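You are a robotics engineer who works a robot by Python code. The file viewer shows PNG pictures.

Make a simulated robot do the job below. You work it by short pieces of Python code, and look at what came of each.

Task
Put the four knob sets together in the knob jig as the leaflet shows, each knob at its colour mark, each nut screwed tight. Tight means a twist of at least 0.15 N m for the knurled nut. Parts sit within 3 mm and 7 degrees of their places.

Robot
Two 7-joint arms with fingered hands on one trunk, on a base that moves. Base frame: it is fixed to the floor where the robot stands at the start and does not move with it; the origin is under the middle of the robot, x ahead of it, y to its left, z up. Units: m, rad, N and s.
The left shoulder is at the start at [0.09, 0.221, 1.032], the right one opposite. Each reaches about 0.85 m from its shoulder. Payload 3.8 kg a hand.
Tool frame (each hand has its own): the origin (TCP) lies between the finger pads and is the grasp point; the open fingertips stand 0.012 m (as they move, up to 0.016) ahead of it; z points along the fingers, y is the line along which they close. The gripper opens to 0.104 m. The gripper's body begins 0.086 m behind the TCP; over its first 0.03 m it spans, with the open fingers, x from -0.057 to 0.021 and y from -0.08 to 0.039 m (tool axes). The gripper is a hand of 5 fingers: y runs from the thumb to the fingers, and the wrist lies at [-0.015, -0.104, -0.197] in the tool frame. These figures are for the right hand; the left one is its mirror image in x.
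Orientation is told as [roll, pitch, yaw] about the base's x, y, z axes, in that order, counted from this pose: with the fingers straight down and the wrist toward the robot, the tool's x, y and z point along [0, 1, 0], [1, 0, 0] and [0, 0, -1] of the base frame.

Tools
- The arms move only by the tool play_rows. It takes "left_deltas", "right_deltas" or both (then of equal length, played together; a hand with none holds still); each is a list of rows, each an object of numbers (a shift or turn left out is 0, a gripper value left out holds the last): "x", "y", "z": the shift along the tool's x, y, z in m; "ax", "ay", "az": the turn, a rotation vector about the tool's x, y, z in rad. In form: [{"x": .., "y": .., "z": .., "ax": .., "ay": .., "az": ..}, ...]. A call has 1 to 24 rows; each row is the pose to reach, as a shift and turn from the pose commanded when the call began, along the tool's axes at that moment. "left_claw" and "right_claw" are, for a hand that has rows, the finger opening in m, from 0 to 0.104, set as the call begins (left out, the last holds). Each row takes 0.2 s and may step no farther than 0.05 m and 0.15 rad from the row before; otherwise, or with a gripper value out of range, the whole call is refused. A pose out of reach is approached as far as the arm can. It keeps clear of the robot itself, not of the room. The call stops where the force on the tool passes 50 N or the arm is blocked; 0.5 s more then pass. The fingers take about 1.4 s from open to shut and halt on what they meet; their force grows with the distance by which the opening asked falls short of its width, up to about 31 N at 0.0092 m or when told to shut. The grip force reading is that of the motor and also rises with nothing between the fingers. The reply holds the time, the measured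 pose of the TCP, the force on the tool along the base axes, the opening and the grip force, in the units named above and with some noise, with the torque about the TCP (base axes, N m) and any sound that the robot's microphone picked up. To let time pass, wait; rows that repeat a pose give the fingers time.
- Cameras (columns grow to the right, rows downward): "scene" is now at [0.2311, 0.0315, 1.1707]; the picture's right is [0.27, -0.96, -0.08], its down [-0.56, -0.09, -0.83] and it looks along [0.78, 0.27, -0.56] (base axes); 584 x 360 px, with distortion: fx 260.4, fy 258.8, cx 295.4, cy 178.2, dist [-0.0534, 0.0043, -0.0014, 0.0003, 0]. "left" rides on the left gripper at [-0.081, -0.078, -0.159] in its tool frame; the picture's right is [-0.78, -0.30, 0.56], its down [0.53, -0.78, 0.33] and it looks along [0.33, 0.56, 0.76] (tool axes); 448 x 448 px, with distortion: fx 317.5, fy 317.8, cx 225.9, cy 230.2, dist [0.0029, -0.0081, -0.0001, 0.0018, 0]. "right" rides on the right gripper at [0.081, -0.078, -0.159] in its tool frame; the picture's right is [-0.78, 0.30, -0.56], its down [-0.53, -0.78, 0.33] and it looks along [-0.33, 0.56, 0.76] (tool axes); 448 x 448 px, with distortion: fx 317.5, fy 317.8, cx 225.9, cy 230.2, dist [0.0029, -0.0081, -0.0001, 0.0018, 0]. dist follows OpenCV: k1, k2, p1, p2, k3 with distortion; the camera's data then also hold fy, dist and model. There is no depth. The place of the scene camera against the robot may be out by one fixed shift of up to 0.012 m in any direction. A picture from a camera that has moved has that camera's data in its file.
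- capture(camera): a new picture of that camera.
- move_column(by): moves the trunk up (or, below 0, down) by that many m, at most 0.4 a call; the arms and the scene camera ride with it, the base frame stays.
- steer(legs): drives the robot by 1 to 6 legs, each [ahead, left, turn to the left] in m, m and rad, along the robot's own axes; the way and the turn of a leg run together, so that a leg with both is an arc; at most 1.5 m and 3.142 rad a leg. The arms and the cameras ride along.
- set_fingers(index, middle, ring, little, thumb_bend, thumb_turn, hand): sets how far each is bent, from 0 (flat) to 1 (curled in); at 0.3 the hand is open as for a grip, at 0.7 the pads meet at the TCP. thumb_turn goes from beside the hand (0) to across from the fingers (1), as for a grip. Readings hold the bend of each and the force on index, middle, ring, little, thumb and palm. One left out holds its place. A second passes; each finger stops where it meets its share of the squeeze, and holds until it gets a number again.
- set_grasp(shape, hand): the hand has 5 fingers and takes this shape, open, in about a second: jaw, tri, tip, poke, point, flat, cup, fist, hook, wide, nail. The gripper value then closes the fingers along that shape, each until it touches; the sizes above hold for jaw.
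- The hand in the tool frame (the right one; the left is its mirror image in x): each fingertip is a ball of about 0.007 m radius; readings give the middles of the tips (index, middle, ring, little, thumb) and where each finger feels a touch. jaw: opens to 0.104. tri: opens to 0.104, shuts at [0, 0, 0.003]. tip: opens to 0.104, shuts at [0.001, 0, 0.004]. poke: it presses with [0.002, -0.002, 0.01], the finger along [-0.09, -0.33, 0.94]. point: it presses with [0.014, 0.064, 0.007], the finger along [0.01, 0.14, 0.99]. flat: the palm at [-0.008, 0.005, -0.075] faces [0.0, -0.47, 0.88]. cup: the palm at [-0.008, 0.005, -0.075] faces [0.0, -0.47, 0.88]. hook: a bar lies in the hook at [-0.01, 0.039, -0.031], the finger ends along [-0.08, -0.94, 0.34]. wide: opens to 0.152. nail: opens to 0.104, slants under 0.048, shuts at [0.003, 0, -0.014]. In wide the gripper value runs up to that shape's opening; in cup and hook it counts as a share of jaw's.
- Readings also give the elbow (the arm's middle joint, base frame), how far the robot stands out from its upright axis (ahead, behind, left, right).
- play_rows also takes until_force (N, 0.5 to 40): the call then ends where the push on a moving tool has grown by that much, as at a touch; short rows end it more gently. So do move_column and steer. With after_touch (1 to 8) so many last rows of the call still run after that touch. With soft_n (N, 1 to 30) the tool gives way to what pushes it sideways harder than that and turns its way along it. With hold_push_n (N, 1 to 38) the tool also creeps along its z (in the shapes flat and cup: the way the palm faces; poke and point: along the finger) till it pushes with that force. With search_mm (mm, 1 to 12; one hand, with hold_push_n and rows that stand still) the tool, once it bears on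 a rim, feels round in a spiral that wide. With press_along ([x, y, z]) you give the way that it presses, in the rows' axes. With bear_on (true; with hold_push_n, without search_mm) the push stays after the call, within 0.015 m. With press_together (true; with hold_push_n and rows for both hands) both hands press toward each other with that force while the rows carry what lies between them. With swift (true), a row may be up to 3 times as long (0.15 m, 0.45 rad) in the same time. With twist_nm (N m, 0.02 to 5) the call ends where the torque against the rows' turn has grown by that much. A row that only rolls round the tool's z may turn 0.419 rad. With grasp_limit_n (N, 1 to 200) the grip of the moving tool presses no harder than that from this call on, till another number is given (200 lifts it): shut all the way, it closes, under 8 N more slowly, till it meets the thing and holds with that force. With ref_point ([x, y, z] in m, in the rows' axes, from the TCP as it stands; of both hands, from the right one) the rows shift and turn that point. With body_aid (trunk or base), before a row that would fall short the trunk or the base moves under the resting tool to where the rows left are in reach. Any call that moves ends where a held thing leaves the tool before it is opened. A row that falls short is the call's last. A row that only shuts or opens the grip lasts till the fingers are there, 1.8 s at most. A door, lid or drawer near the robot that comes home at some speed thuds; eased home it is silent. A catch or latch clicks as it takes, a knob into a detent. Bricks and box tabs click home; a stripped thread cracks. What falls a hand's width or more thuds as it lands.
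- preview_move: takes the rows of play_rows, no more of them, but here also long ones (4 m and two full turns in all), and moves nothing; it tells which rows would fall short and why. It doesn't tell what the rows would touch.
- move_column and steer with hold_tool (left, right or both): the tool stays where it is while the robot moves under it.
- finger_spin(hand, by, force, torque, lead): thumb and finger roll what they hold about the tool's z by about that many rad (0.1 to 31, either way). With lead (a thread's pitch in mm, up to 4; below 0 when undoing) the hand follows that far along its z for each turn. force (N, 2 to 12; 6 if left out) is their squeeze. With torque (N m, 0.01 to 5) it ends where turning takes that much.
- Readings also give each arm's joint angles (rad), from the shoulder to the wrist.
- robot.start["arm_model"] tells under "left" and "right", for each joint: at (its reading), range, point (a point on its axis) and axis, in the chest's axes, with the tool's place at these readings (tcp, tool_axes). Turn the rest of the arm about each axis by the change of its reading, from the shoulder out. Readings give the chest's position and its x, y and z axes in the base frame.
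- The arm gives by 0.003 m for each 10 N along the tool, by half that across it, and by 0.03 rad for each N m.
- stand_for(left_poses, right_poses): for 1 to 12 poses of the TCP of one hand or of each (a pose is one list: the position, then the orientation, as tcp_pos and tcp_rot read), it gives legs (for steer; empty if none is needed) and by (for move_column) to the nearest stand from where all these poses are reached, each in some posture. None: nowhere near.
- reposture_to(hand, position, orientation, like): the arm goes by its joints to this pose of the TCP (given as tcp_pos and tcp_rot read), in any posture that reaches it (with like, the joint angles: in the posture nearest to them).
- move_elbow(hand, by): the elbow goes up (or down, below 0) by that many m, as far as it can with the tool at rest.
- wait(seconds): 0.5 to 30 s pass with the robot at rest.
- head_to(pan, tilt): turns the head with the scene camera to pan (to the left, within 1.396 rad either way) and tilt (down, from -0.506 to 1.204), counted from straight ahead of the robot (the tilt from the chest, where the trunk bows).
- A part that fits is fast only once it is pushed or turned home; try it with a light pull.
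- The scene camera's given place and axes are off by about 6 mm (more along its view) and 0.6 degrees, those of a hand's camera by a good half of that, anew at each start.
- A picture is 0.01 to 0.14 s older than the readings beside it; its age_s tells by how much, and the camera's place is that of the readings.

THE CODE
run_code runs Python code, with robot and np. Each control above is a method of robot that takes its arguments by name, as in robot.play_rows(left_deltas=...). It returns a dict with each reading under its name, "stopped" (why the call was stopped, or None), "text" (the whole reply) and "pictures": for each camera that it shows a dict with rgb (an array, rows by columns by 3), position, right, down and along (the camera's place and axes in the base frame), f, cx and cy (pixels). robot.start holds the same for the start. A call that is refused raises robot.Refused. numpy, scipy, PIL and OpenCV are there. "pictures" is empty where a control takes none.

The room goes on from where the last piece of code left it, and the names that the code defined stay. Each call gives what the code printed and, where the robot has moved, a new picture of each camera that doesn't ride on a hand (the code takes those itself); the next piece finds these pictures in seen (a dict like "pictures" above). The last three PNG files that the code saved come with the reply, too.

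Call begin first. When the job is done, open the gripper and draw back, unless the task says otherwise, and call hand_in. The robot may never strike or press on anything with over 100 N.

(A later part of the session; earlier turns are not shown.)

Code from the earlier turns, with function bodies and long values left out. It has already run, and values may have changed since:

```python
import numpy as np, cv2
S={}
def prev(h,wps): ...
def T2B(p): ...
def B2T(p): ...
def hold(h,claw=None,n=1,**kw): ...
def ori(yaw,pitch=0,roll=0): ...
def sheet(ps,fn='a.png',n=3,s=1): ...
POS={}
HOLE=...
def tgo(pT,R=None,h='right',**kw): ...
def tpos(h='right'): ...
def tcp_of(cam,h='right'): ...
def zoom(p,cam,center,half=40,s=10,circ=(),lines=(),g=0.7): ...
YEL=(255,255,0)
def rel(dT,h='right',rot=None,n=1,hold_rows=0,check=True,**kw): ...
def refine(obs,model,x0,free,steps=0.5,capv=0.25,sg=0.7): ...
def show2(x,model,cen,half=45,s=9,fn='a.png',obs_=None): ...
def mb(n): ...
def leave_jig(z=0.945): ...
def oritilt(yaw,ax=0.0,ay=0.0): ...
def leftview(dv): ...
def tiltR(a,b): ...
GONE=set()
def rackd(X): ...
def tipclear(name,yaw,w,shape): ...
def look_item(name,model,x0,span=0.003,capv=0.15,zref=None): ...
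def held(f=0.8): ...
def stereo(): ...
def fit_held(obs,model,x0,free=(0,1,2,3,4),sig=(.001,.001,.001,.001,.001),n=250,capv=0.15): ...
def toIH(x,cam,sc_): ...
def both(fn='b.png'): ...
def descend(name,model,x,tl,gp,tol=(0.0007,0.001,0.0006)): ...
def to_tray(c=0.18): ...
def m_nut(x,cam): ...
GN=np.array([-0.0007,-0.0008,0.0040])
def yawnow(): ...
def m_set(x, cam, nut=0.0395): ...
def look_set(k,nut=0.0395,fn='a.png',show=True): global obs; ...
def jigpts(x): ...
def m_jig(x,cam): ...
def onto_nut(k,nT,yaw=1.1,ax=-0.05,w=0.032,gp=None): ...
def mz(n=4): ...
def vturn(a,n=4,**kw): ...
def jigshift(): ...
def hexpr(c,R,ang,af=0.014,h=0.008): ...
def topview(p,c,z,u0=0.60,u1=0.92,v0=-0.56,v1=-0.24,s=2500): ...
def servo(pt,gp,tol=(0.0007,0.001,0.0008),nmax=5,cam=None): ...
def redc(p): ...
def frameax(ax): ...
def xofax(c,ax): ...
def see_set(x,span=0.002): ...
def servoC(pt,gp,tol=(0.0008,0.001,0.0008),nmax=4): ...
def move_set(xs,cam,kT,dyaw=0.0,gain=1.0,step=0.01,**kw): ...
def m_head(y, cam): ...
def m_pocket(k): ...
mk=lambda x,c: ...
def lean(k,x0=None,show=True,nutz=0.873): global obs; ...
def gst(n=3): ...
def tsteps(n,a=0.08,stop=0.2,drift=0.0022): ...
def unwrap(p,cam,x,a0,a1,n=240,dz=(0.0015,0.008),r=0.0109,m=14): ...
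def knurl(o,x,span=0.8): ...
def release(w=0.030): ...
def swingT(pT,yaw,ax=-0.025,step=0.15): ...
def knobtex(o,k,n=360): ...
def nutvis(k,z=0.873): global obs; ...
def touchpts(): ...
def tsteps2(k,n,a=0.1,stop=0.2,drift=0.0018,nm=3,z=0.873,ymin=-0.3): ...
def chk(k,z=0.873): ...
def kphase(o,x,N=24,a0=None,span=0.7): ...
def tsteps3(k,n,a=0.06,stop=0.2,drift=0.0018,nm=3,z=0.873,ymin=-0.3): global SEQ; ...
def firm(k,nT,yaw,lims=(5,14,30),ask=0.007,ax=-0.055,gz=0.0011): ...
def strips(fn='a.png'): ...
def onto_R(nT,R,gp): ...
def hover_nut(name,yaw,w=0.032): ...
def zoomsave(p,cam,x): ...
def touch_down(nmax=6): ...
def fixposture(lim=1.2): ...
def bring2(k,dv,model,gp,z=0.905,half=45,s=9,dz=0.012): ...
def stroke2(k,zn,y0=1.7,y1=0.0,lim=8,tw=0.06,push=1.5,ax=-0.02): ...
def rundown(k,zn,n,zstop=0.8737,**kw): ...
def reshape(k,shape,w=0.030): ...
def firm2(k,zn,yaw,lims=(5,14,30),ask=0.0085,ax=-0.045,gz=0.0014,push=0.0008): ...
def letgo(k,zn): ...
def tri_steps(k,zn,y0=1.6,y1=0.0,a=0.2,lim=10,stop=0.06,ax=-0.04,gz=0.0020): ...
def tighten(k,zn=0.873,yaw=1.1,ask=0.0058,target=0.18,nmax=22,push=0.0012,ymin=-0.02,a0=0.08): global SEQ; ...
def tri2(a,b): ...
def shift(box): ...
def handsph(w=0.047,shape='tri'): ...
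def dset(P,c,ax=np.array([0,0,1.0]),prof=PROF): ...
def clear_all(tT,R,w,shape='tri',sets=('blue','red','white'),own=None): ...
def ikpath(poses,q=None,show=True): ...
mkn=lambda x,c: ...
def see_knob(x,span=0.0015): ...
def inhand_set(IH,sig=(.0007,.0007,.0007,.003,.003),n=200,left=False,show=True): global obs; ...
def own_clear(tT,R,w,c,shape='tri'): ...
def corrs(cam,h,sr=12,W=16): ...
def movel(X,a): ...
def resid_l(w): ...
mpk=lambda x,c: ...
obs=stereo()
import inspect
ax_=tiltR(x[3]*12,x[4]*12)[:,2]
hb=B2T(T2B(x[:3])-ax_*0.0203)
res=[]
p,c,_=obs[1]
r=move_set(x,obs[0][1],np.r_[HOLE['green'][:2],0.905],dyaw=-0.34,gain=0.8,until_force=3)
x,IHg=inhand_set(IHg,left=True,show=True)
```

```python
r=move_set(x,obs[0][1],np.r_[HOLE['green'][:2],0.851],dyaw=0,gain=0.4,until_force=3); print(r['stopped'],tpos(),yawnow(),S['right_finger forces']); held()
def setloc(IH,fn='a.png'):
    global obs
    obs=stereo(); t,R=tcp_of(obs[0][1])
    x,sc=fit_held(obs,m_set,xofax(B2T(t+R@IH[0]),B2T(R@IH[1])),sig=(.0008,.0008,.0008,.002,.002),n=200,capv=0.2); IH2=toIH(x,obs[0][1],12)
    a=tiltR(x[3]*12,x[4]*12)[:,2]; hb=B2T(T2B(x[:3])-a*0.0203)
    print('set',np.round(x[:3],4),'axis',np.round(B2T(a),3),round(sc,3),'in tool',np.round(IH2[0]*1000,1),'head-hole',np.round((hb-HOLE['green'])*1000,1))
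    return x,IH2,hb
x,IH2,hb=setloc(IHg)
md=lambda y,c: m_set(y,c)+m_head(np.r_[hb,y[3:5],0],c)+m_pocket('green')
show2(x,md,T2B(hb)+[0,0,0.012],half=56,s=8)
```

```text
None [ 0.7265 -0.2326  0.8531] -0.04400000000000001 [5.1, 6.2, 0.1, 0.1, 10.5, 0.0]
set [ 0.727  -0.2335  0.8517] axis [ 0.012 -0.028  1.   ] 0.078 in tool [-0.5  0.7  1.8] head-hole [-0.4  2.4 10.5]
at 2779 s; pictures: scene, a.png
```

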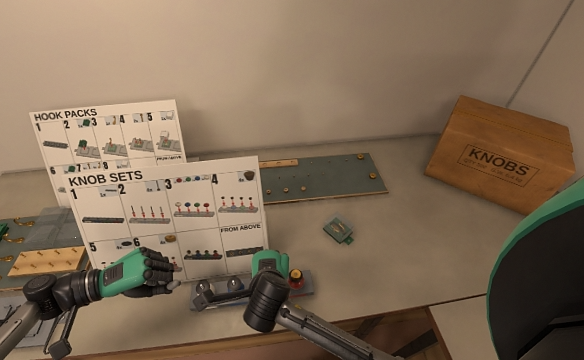

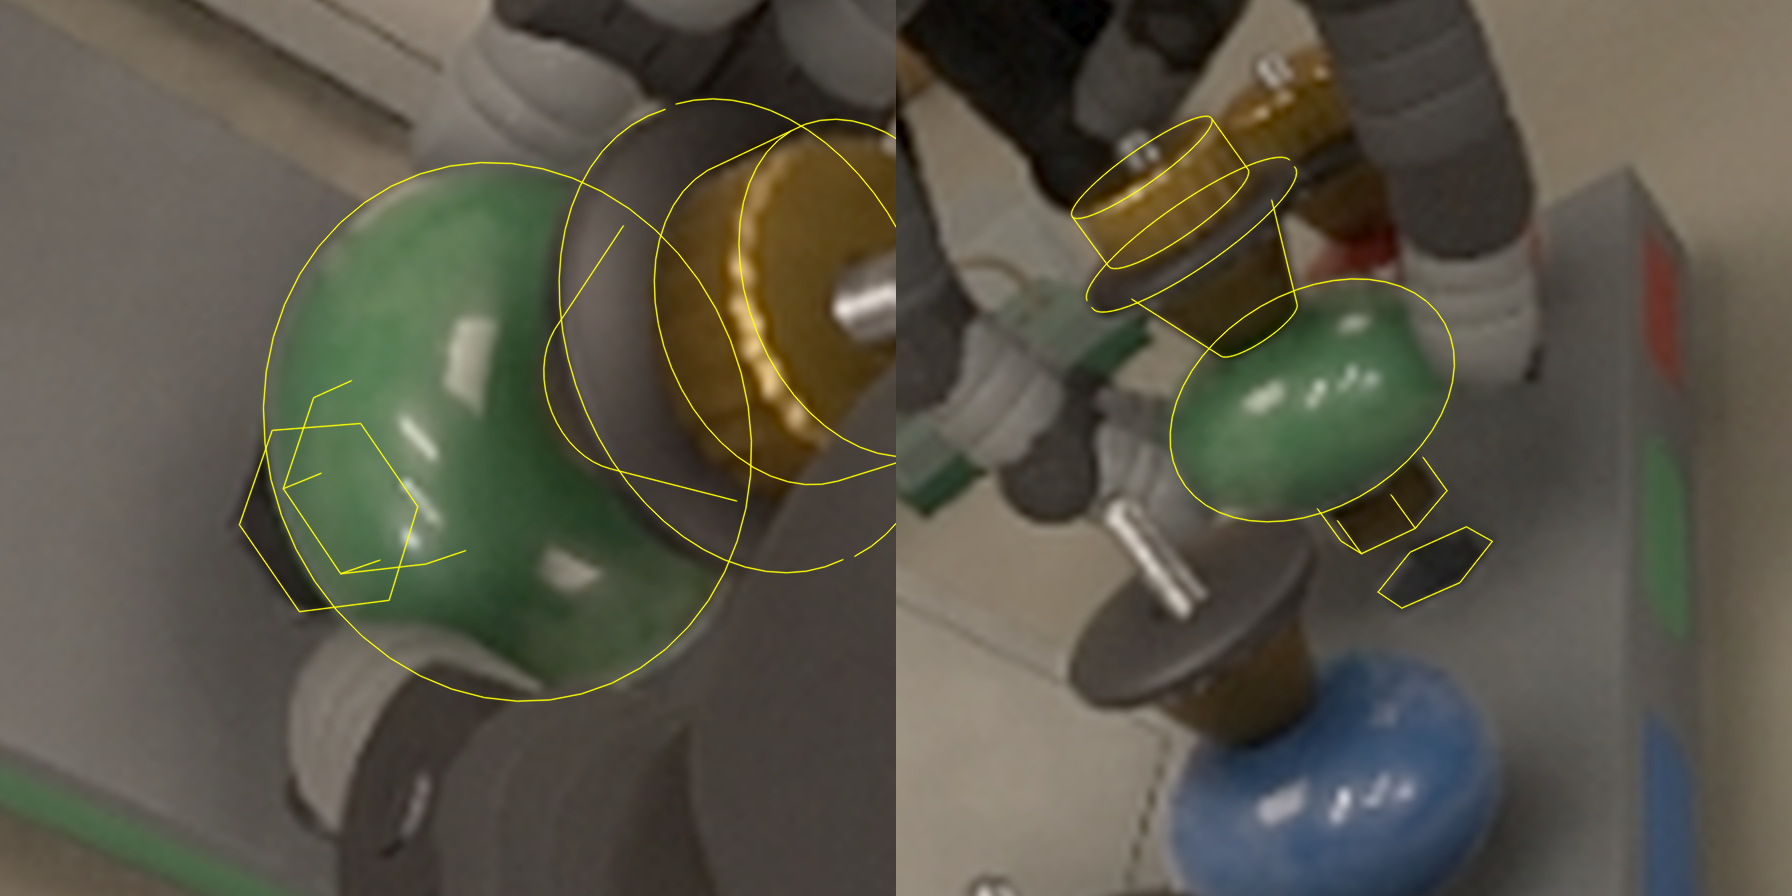

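```python
rel([0.0002,-0.0017,-0.006],n=3,until_force=2); print(tpos()); held()
x,IH2,hb=setloc(IHg)
show2(x,lambda y,c: m_set(y,c)+m_head(np.r_[hb,y[3:5],0],c)+m_pocket('green'),T2B(hb)+[0,0,0.012],half=56,s=8)
M0,F0=mz(2); print(M0,F0)
```

```text
[ 0.7264 -0.2355  0.8477]
set [ 0.7267 -0.2356  0.8462] axis [ 0.012 -0.02   1.   ] 0.079 in tool [-0.7  0.4  1.6] head-hole [-0.6  0.1  4.9]
[-0.03  -0.005  0.015] [-0.   0.  -1.3]
at 2781 s; pictures: scene, a.png
```

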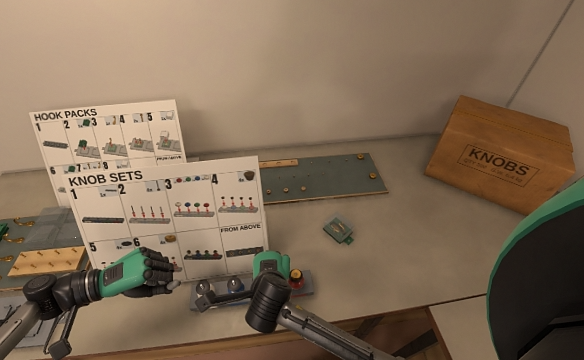

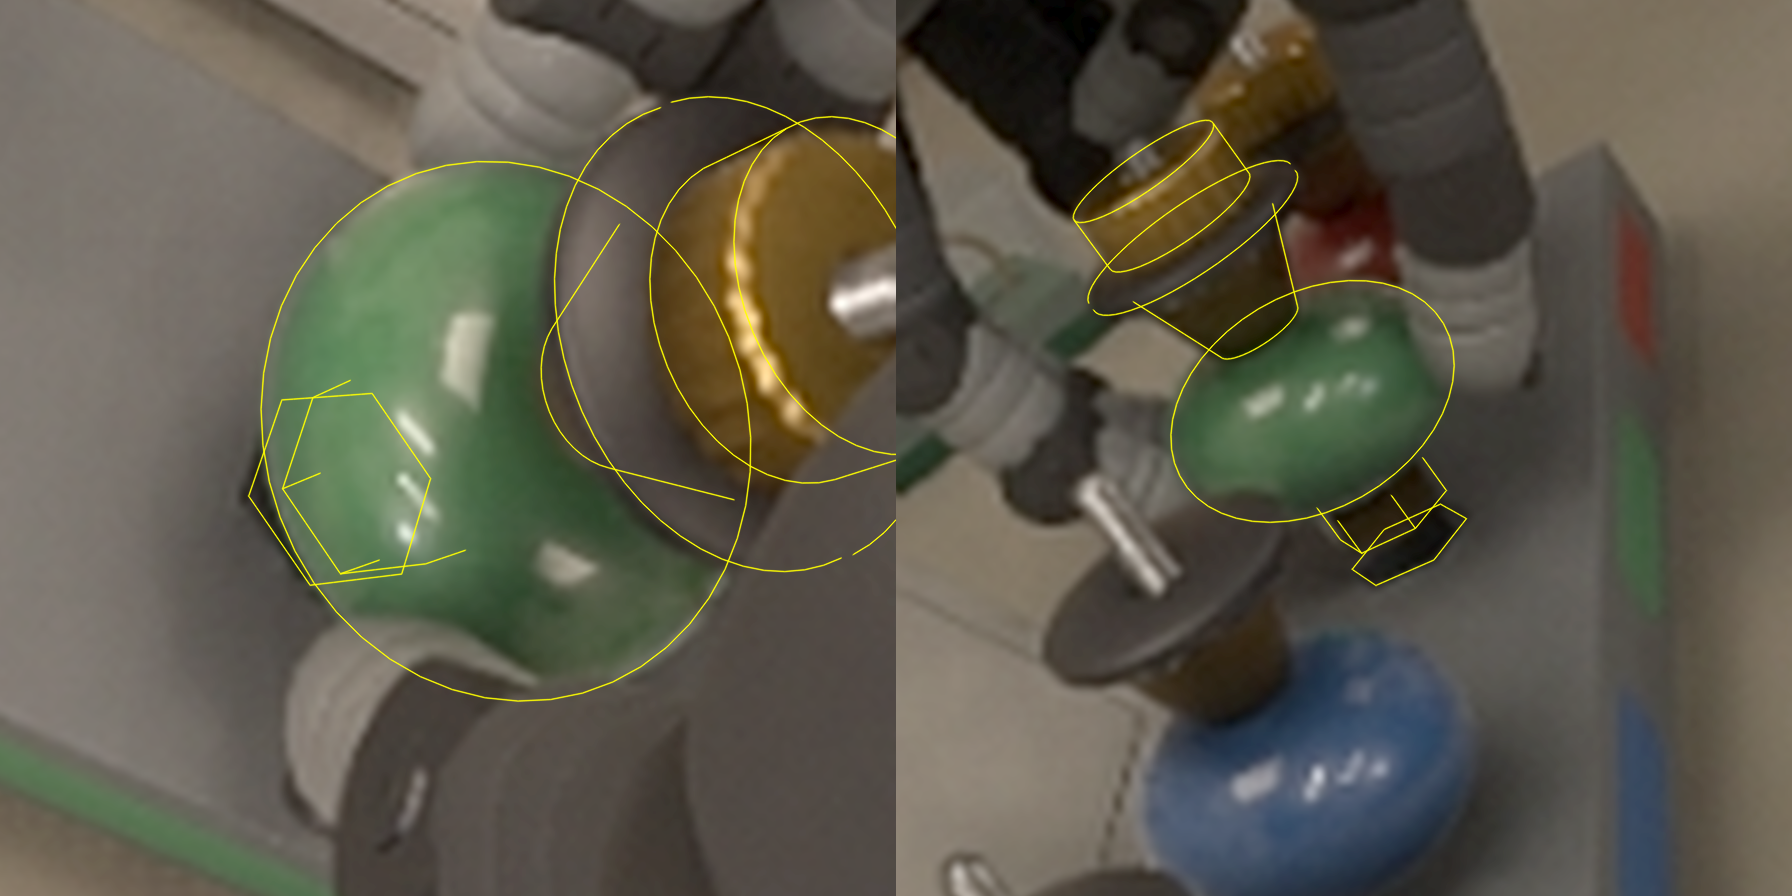

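```python
r=rel([0.0004,0.0002,-0.0135],n=18,until_force=2); print(r['stopped'],tpos(),S['right_force']); held()
print(mz(2),S['right_finger forces'])
x,IH2,hb=setloc(IHg)
show2(x,lambda y,c: m_set(y,c)+m_head(np.r_[hb,y[3:5],0],c)+m_pocket('green'),T2B(hb)+[0,0,0.012],half=56,s=8)
```

```text
stopped in row 10 (right hand): the force on the tool changed by as much as was asked; the commanded pose now lies on the row's line, as far along as the tool got [ 0.7258 -0.2348  0.8408] [0.8, -0.3, -1.8]
(array([0.   , 0.035, 0.005]), array([-0.3,  0.2, -1.3])) [3.9, 5.9, 0.1, 0.0, 10.6, 0.0]
set [ 0.728  -0.2359  0.8384] axis [-0.009 -0.007  1.   ] 0.077 in tool [-1.7  1.4  3.5] head-hole [ 1.1 -0.5 -2.8]
at 2785 s; pictures: scene, a.png
```

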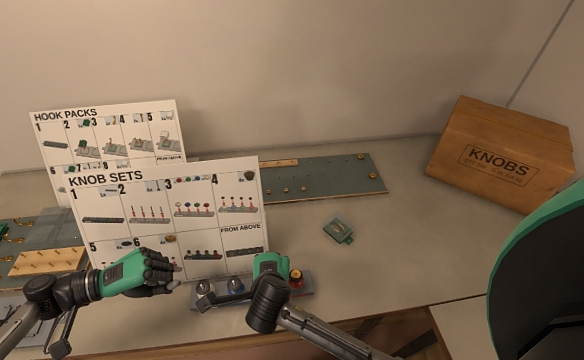

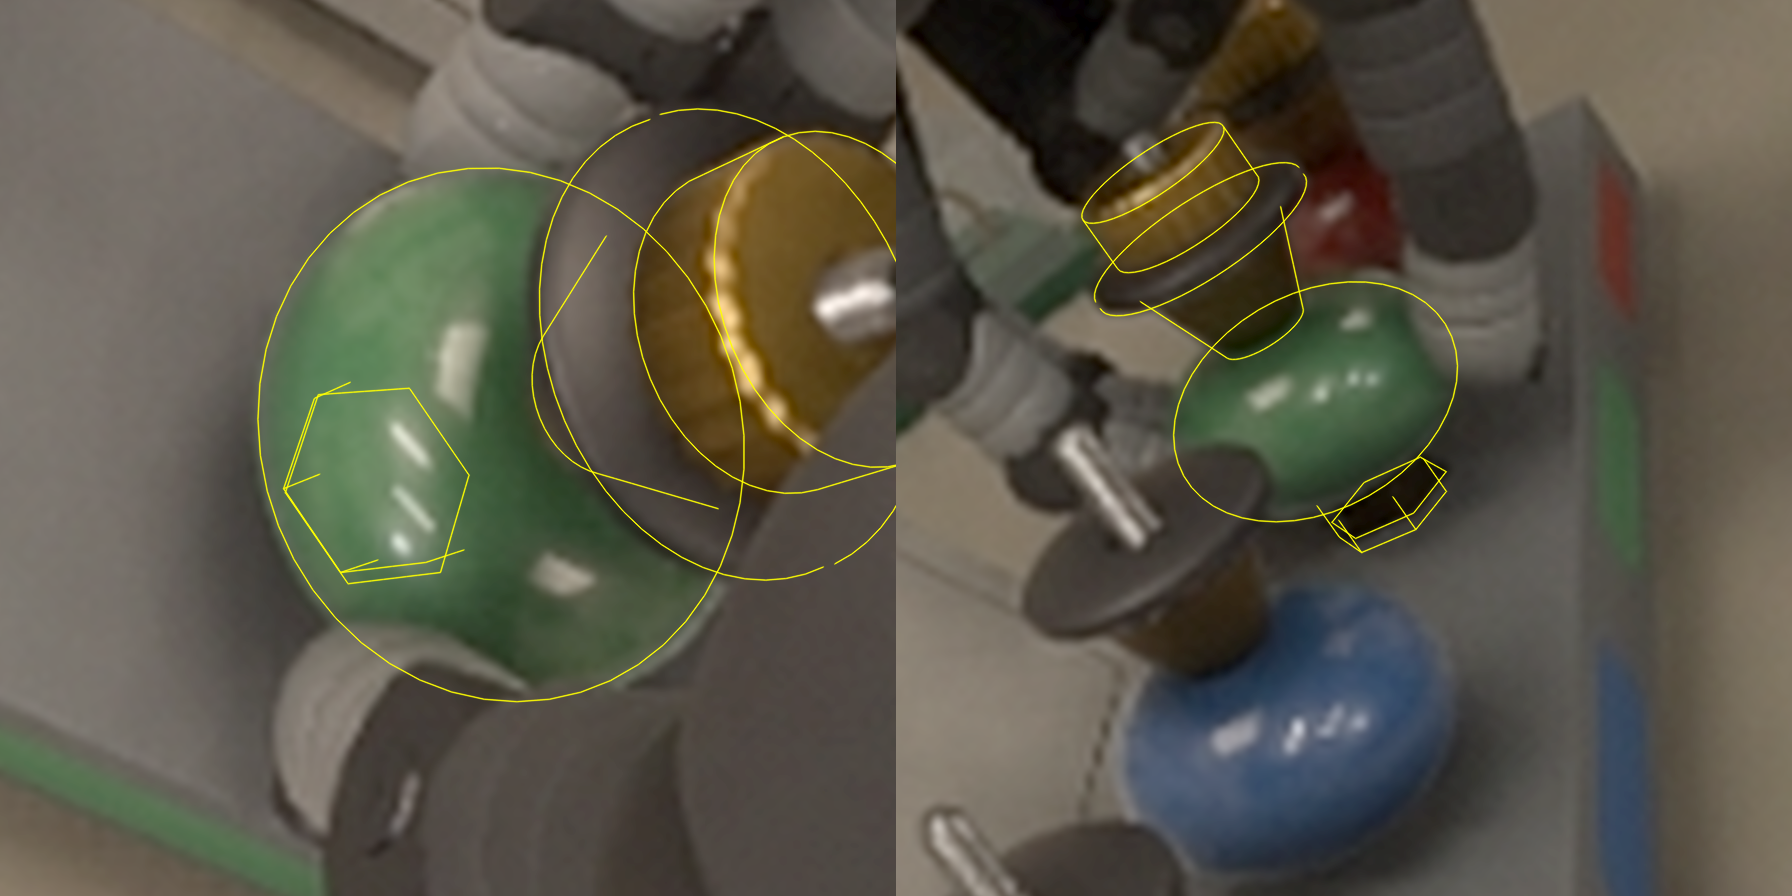

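```python
r=rel([0,0,-0.0065],n=10,until_force=2.5); print(r['stopped'],tpos(),S['right_force']); held()
print(mz(2),S['right_finger forces'])
x,IH2,hb=setloc(IHg)
show2(x,lambda y,c: m_set(y,c)+m_pocket('green'),T2B(hb)+[0,0,0.016],half=56,s=8)
```

```text
None [ 0.7252 -0.2342  0.8355] [0.3, 0.7, -0.4]
(array([ 0.   , -0.015,  0.045]), array([-0.5,  0.5, -0. ])) [5.4, 6.6, 0.0, 0.1, 11.1, 0.1]
set [ 0.7266 -0.236   0.8348] axis [-0.002  0.013  1.   ] 0.075 in tool [-1.3  0.2  1.2] head-hole [-0.4 -0.9 -6.5]
at 2789 s; pictures: scene, a.png
```

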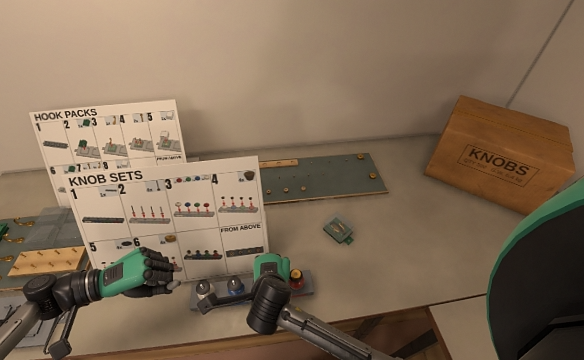

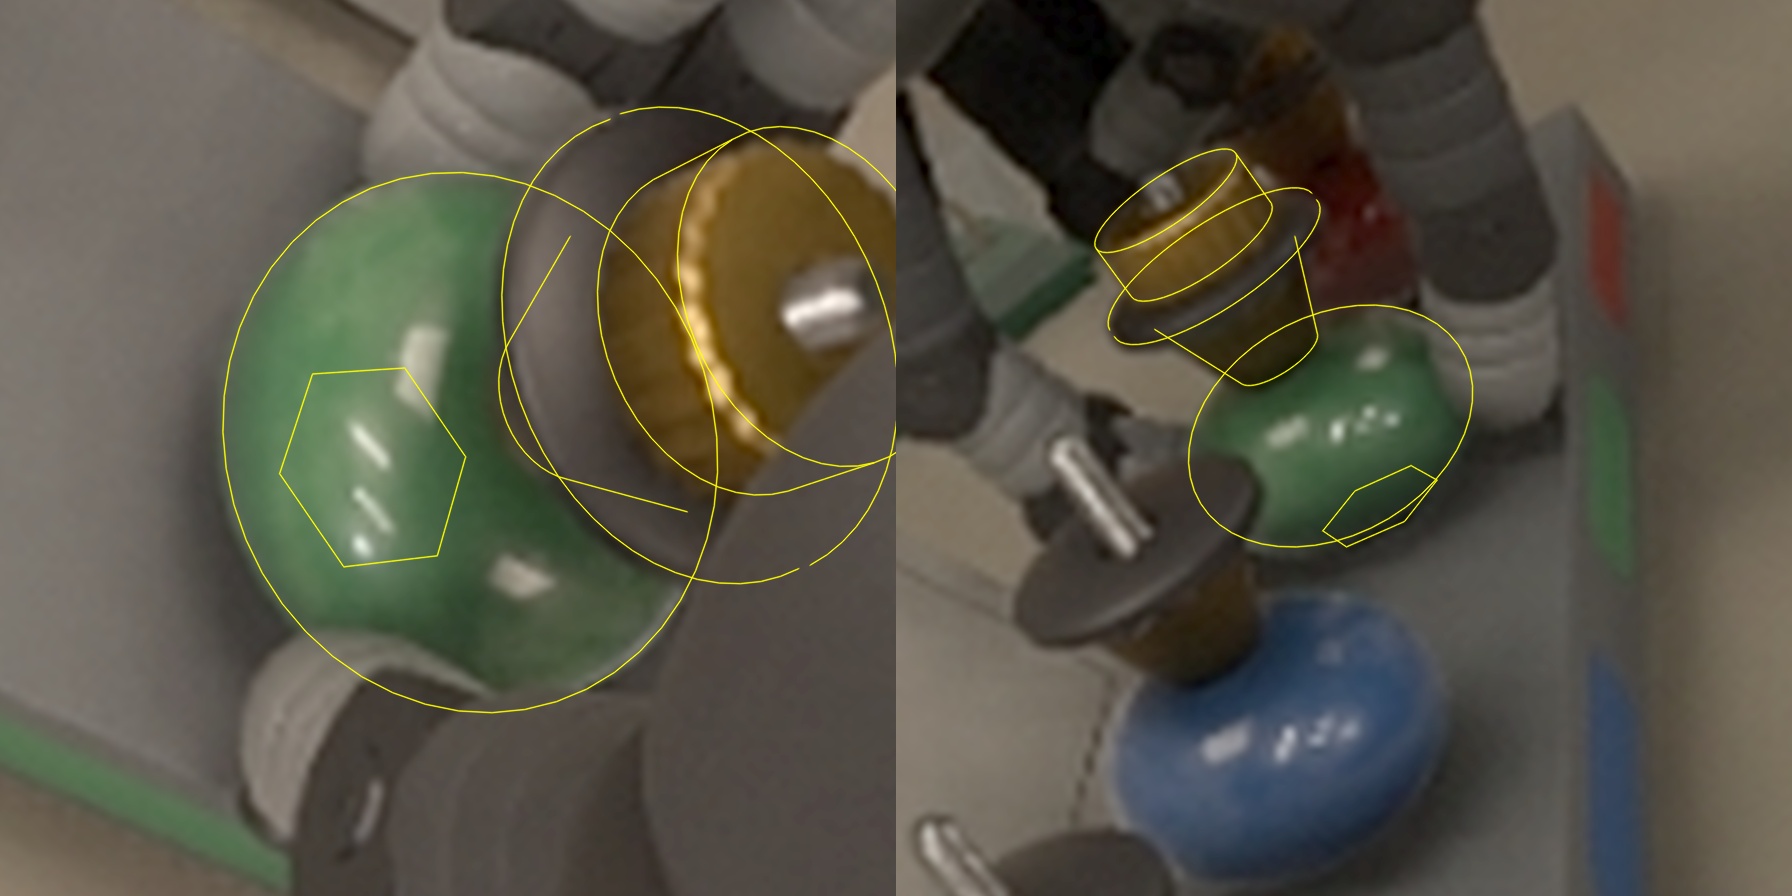

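```python
r=rel([0,0,-0.001],n=3,until_force=2.5); print(r['stopped'],tpos(),mz(3))
F=mz(2)[1][2]
if F>0.8: rel([0,0,0.0005],n=2); print(mz(2))
print(S['right_width'])
hold('right',0.040,n=2,grasp_limit_n=200); print(S['right_width'],S['right_finger forces'])
hold('right',0.047,n=2); print(S['right_width'],S['right_finger forces'],mz(1))
x,IH2,hb=setloc(IHg)
show2(x,lambda y,c: m_set(y,c),T2B(hb)+[0,0,0.016],half=56,s=8)
```

```text
stopped in row 3 (right hand): the force on the tool changed by as much as was asked; the commanded pose now lies on the row's line, as far along as the tool got [ 0.725  -0.234   0.8356] (array([-0.013, -0.013,  0.017]), array([-0.1, -0.1,  0.5]))
0.0299
0.0395 [0.0, 0.0, 0.0, 0.0, 0.1, 0.0]
0.0462 [0.1, 0.0, 0.0, 0.1, 0.0, 0.0] (array([-0.02, -0.01, -0.01]), array([ 0.6, -0.1, -0.2]))
set [ 0.7267 -0.2349  0.8338] axis [ 0.035 -0.02   0.999] 0.084 in tool [-0.5  0.5  2.2] head-hole [-1.   0.8 -7.4]
at 2796 s; pictures: scene, a.png
```

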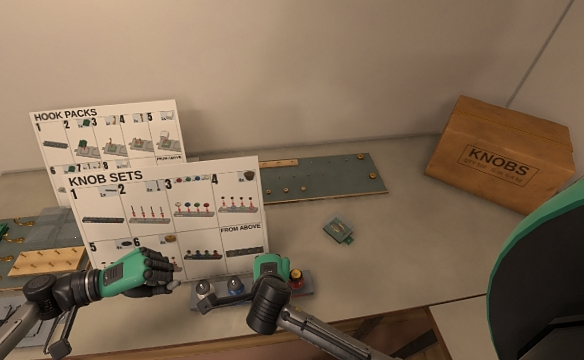

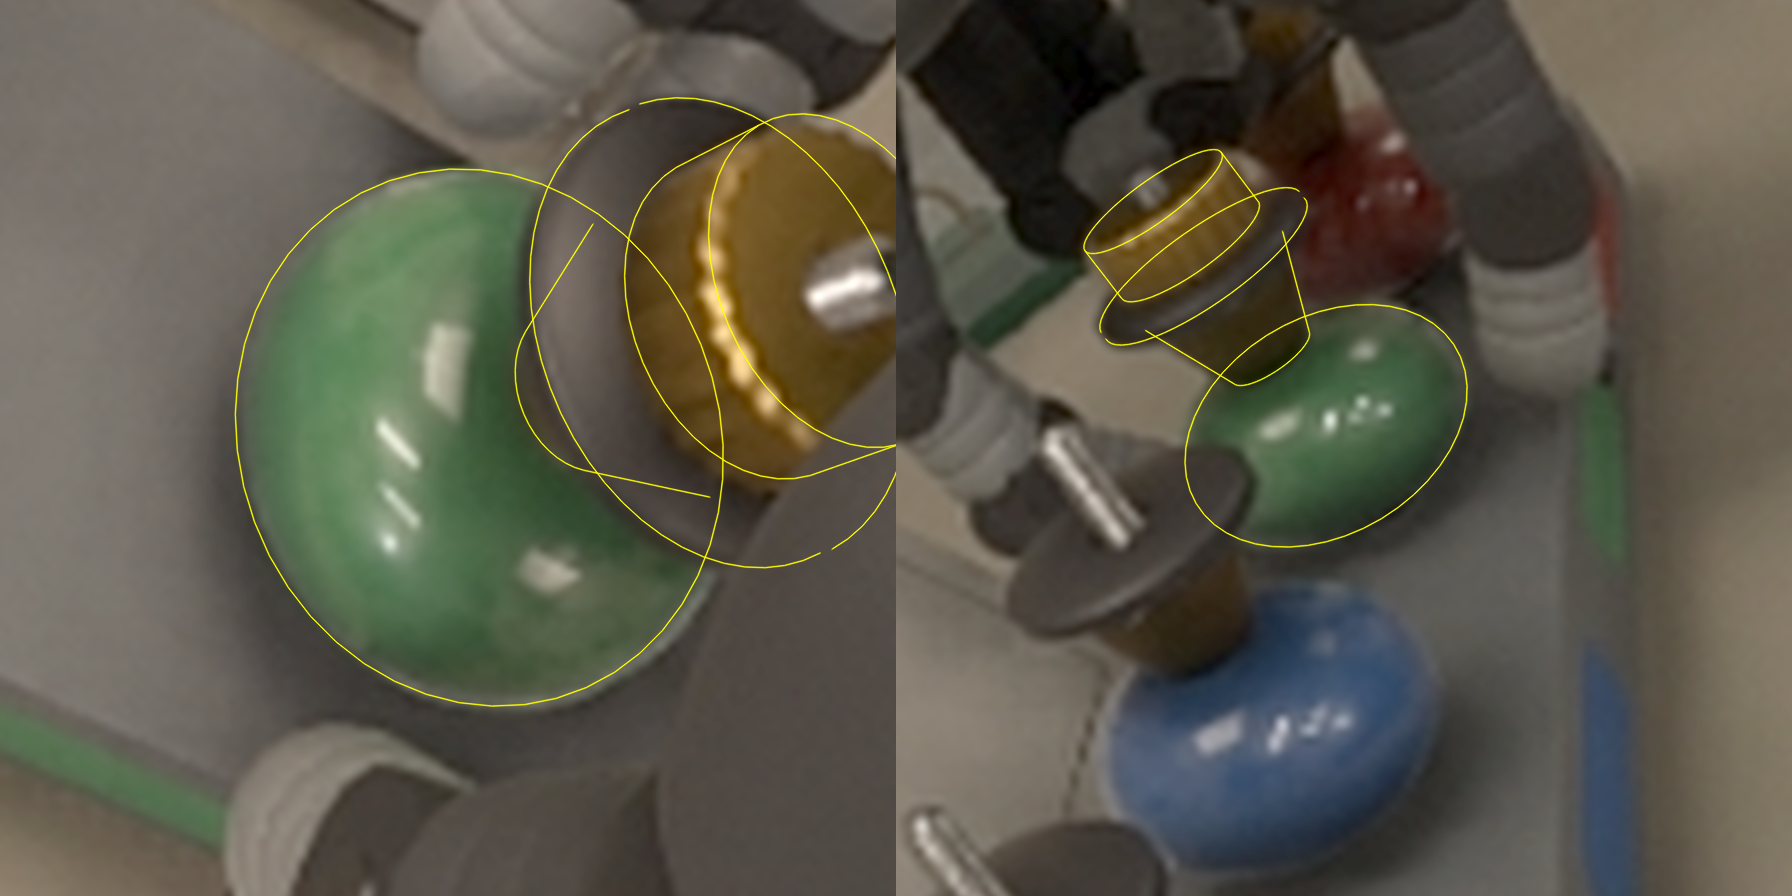

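```python
r=rel([0,0,0.08],n=14,until_force=2.5); print(r['stopped'],tpos())
tgo([HOLE['green'][0]+0.008,HOLE['green'][1]-0.02,0.915],ori(0.9))
xs,xn=look_set('green')
```

```text
None [ 0.7257 -0.2352  0.9159]
green knob-hole mm [ 0.4 -0.5 12.3] tilt [-0.007  0.006] sc 0.111 nut [ 0.7279 -0.2362  0.8725] [ 0.8 -0.9] 0.141
at 2803 s; pictures: scene, a.png
```

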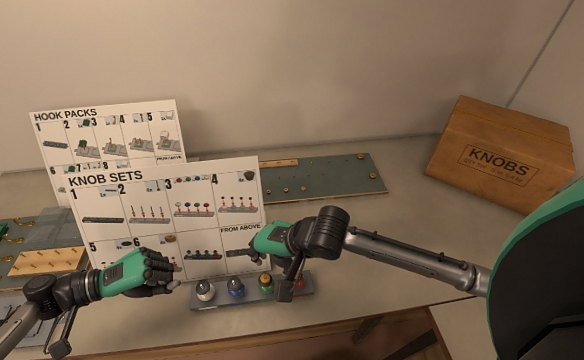

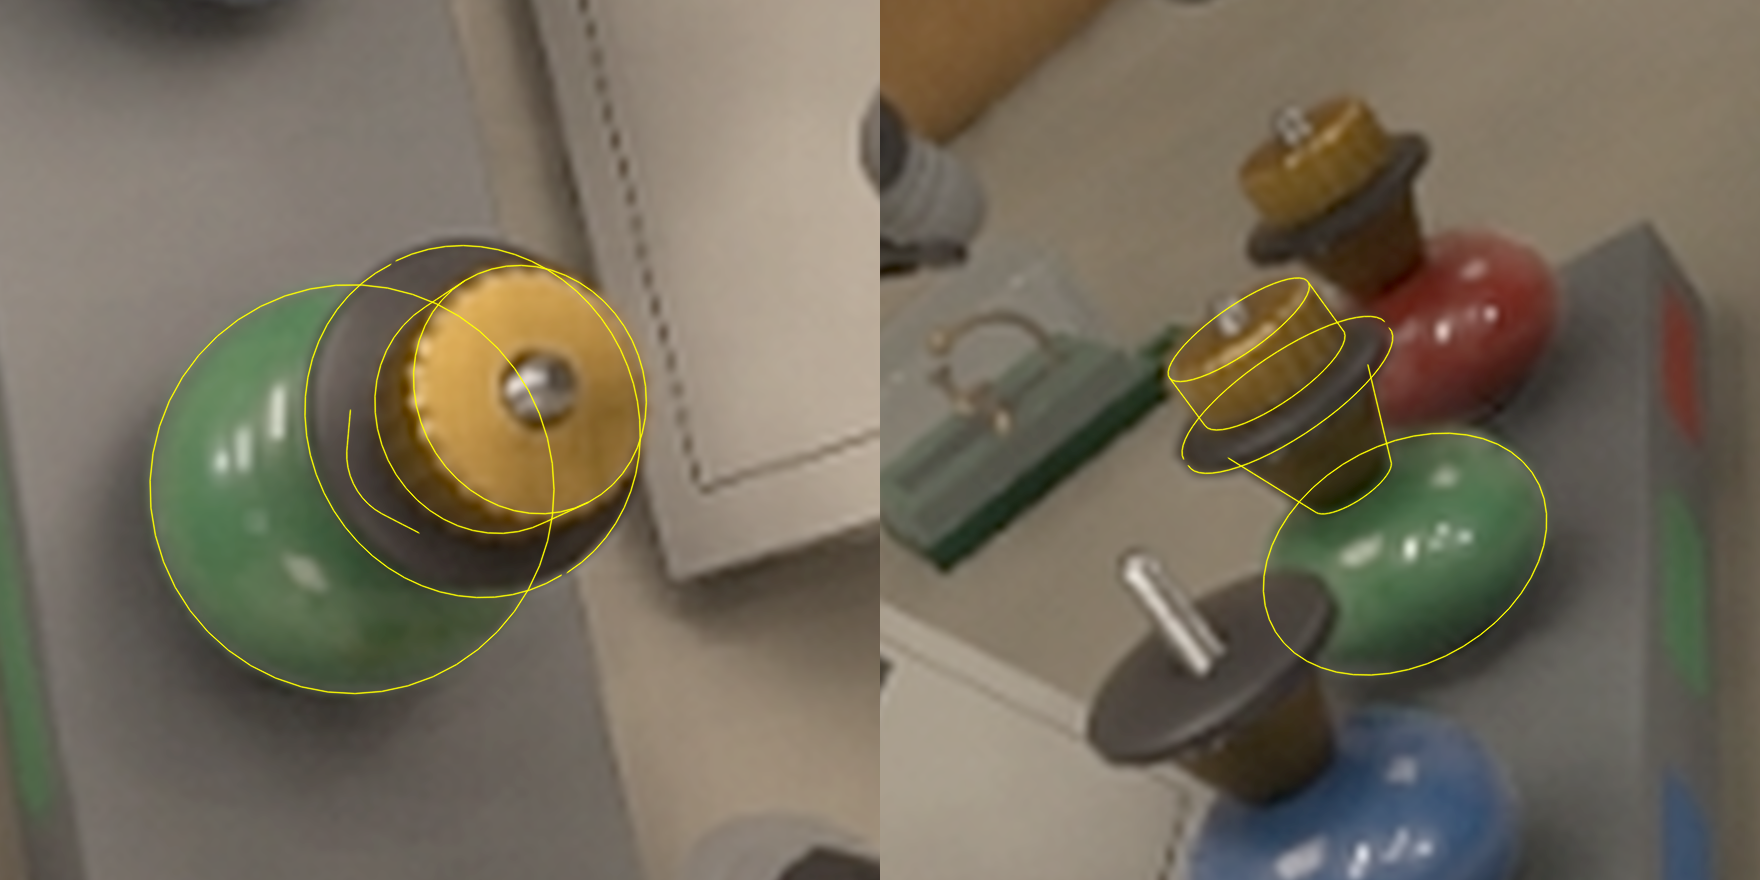

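```python
leave_jig(); hold('right',0.032,n=1,grasp_limit_n=200); leftview(0); to_tray(0.18)
print(S['right_joint angles'],tpos(),POS['nutC'],POS['nutD'],GN)
print({k:np.round(v,4) for k,v in POS.items() if k.startswith('nut')})
```

```text
[0.792, 1.166, -0.208, 1.728, 1.48, -1.405, -0.311] [ 0.9994 -0.4407  0.9506] [ 1.1532 -0.6056  0.8209] [ 1.0537 -0.6178  0.8209] [-0.0007 -0.0008  0.004 ]
{'nutA': array([ 1.1455, -0.3918,  0.8209]), 'nutB': array([ 1.1012, -0.5452,  0.8209]), 'nutC': array([ 1.1532, -0.6056,  0.8209]), 'nutD': array([ 1.0537, -0.6178,  0.8209])}
at 2814 s; pictures: scene
```

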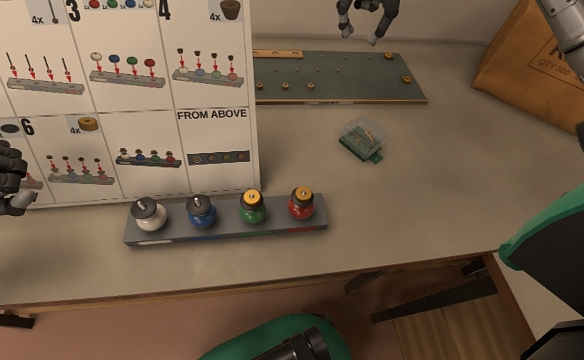

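```python
print(GONE,[ (y,round(tipclear('nutC',y,0.032,'tri')*1000,1)) for y in (-0.3,-0.15,0,0.3,0.6)],[ (y,round(tipclear('nutD',y,0.032,'tri')*1000,1)) for y in (-0.3,0,0.3,0.6)])
for y in (-0.3,-0.15,0,0.3): print(y,prev('right',[(T2B(POS['nutC']+[0,0,0.034]),ori(y)),(T2B(POS['nutC']+[0,0,0.003]),ori(y))]).split('\n')[0])
```

```text
{'c2', 'c1', 'nutB', 'kwhite', 'c3', 'kblue', 'kred', 'kgreen', 'w1', 'c4', 'w3', 'w4', 'w2'} [(-0.3, np.float64(11.5)), (-0.15, np.float64(9.6)), (0, np.float64(7.7)), (0.3, np.float64(4.5)), (0.6, np.float64(2.7))] [(-0.3, np.float64(54.8)), (0, np.float64(56.1)), (0.3, np.float64(54.6)), (0.6, np.float64(55.2))]
-0.3 every row is in reach
-0.15 every row is in reach
0 every row is in reach
0.3 every row is in reach
at 2814 s; pictures: scene
```

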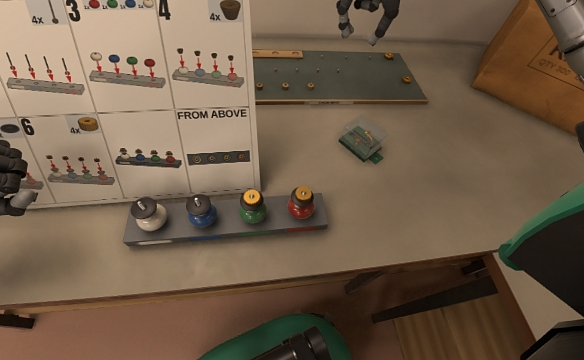

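```python
GONE.add('nutA')
p,cam,x,tl=hover_nut('nutC',0.0); print(x,tl)
```

```text
clear (0.278, np.float64(0.051), np.float64(0.04)) [1.058, 0.937, -0.386, 0.997, 0.881, -1.141, 0.049]
nutC [ 1.1541 -0.6066  0.8209] sc 0.111 in tool [-2.  -1.1 33.8]
[ 1.1541 -0.6066  0.8209  0.      0.    ] [-0.002  -0.0011  0.0338]
at 2818 s; pictures: scene, a.png
```

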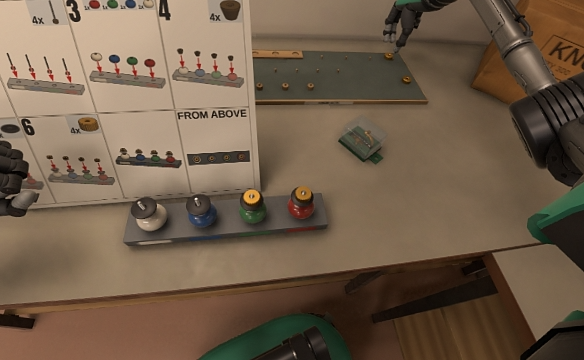

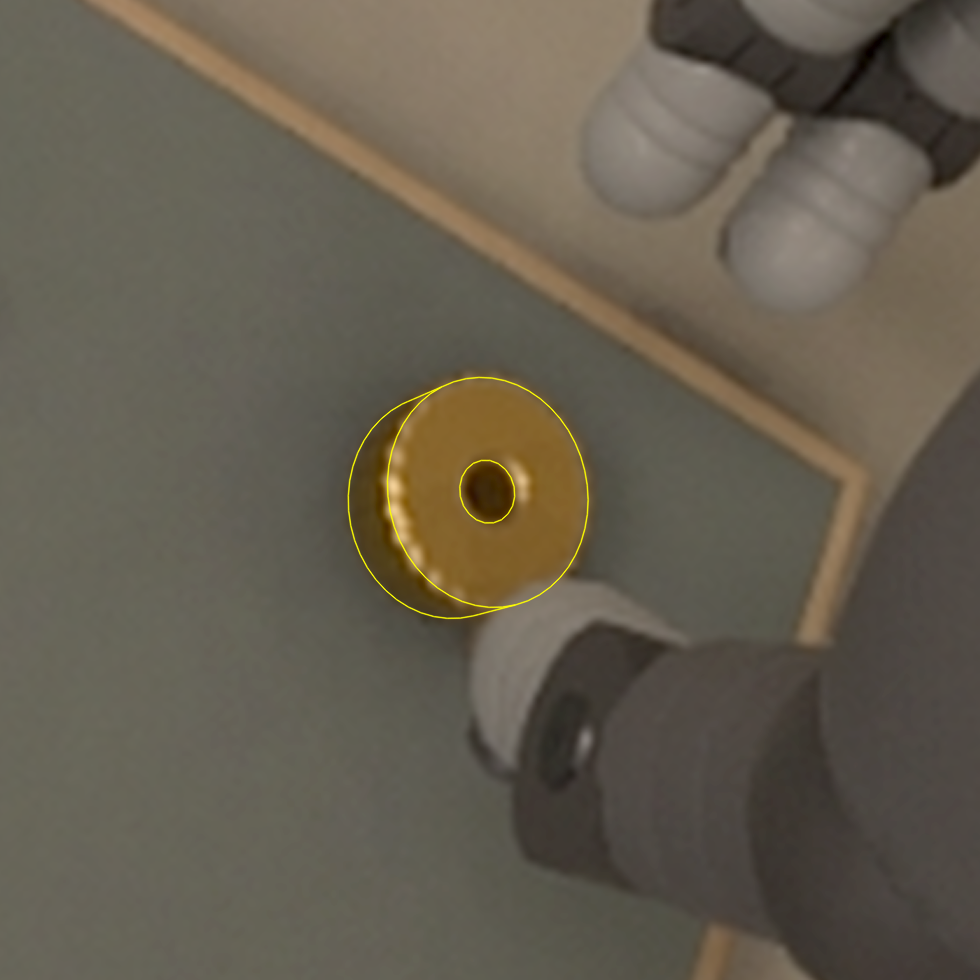

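```python
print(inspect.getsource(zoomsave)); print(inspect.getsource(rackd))
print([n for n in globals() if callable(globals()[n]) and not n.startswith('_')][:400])
c=T2B(x[:3])
L=[np.array([T2B([x[0]+du,x[1]+dv,0.8125]) for dv in (-0.04,0.04)]) for du in (0.02,0.025,0.03,0.035)]+[np.array([T2B([x[0]+du,x[1]+dv,0.8125]) for du in (-0.04,0.04)]) for dv in (-0.02,-0.03,-0.04)]
sheet([zoom(p,cam,c,half=75,s=7,lines=[(l,YEL) for l in L])],'a.png',n=1)
```

```text
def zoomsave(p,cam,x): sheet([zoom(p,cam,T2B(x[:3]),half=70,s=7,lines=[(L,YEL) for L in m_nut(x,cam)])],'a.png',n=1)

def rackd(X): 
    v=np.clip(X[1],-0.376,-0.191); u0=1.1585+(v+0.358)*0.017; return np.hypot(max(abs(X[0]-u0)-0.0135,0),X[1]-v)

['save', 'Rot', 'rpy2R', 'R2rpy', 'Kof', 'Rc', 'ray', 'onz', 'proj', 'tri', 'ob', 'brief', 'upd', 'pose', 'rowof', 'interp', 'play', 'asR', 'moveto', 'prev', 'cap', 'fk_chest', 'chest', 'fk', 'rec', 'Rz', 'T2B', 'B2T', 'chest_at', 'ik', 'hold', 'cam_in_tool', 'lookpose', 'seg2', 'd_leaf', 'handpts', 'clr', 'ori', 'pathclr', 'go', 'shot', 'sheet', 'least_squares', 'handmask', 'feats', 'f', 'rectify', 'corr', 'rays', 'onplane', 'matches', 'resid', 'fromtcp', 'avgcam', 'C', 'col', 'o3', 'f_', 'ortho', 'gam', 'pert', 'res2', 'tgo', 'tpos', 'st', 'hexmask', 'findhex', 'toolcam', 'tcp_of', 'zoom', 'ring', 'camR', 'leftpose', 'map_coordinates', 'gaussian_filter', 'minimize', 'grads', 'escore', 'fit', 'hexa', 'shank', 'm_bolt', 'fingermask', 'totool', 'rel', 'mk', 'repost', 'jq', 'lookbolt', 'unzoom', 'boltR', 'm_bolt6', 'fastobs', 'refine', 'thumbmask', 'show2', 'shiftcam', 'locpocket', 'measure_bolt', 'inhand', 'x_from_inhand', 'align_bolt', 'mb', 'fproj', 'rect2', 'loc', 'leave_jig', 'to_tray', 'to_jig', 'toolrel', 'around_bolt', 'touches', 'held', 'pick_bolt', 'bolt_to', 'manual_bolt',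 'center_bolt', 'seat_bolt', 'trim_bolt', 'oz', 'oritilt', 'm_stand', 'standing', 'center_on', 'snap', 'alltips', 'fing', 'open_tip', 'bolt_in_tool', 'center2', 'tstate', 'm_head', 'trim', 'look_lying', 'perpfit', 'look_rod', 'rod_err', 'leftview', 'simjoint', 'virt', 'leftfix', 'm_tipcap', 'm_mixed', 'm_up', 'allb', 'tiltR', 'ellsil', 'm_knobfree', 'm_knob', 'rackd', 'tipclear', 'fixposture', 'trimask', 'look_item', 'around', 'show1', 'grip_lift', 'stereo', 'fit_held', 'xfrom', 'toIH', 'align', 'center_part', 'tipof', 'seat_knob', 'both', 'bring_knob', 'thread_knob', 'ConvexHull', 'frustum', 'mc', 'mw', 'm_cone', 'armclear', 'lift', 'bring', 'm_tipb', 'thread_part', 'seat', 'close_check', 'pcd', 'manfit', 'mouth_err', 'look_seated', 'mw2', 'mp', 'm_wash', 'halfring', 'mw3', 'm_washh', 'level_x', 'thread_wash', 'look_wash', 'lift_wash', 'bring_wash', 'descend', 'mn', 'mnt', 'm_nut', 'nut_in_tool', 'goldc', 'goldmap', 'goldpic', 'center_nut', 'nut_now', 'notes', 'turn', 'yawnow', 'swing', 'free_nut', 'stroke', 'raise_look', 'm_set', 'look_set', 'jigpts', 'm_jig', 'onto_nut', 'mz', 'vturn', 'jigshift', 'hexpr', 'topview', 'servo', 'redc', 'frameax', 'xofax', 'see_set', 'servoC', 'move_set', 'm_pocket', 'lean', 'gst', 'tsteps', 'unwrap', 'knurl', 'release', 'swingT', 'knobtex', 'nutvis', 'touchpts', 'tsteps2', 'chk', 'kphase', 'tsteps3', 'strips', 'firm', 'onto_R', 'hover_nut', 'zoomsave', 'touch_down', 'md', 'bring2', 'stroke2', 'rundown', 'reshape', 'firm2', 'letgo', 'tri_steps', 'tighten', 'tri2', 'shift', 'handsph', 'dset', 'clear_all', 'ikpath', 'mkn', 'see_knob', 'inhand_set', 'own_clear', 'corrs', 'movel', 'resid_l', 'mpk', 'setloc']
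at 2818 s; pictures: a.png
```

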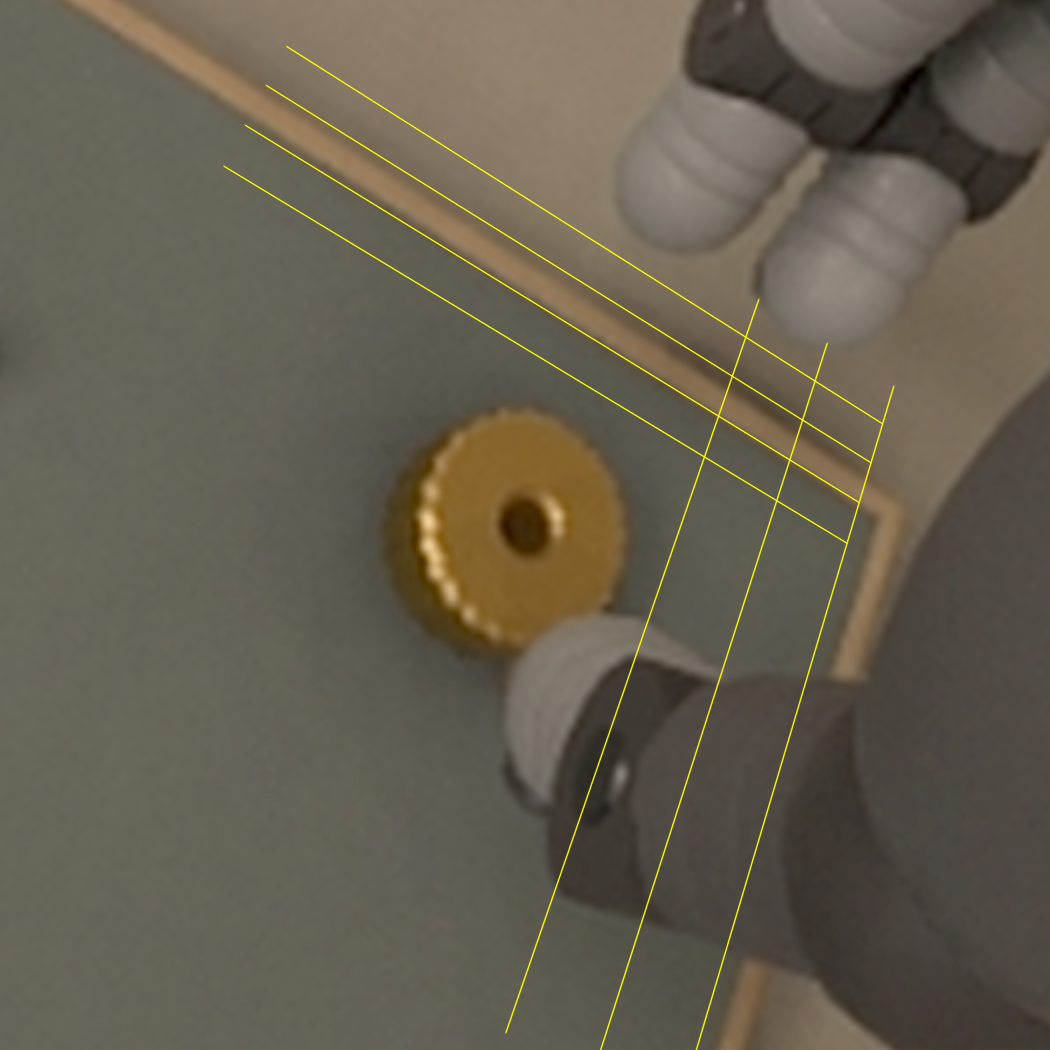

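```python
hold('right',0.028,n=1,grasp_limit_n=200)
p,cam,x,tl=descend('nutC',m_nut,x,tl,GN)
touch_down()
p,cam,x,tl=look_item('nutC',m_nut,x,span=0.0015); zoomsave(p,cam,x)
```

```text
None
nutC [ 1.1534 -0.606   0.8209] sc 0.097 in tool [-1.3 -0.6  3.6]
F 0.1,0.0 - tips [0.0086, 0.0207, 0.0043] [0.0005, -0.022, 0.0029] [0.4, 0.14, -0.76]
0 0.826 [0.4, 0.0, 0.0, 0.0, 0.0, 0.0] [0.05, 0.11, 0.27] [[0.0135, 0.0216, 0.0133], None, None, None, None]
1 0.8259 [0.1, 0.2, 0.1, 0.1, 0.0, 0.0] [-0.11, 0.17, 0.2] [None, None, None, None, None]
2 0.8256 [0.0, 1.0, 0.0, 0.1, 0.0, 0.1] [-0.2, -0.05, 1.2] [None, [-0.0125, 0.0186, 0.0125], None, None, None]
nutC [ 1.1542 -0.6073  0.8209] sc 0.098 in tool [-1.7 -0.4  4.3]
at 2826 s; pictures: scene, a.png
```

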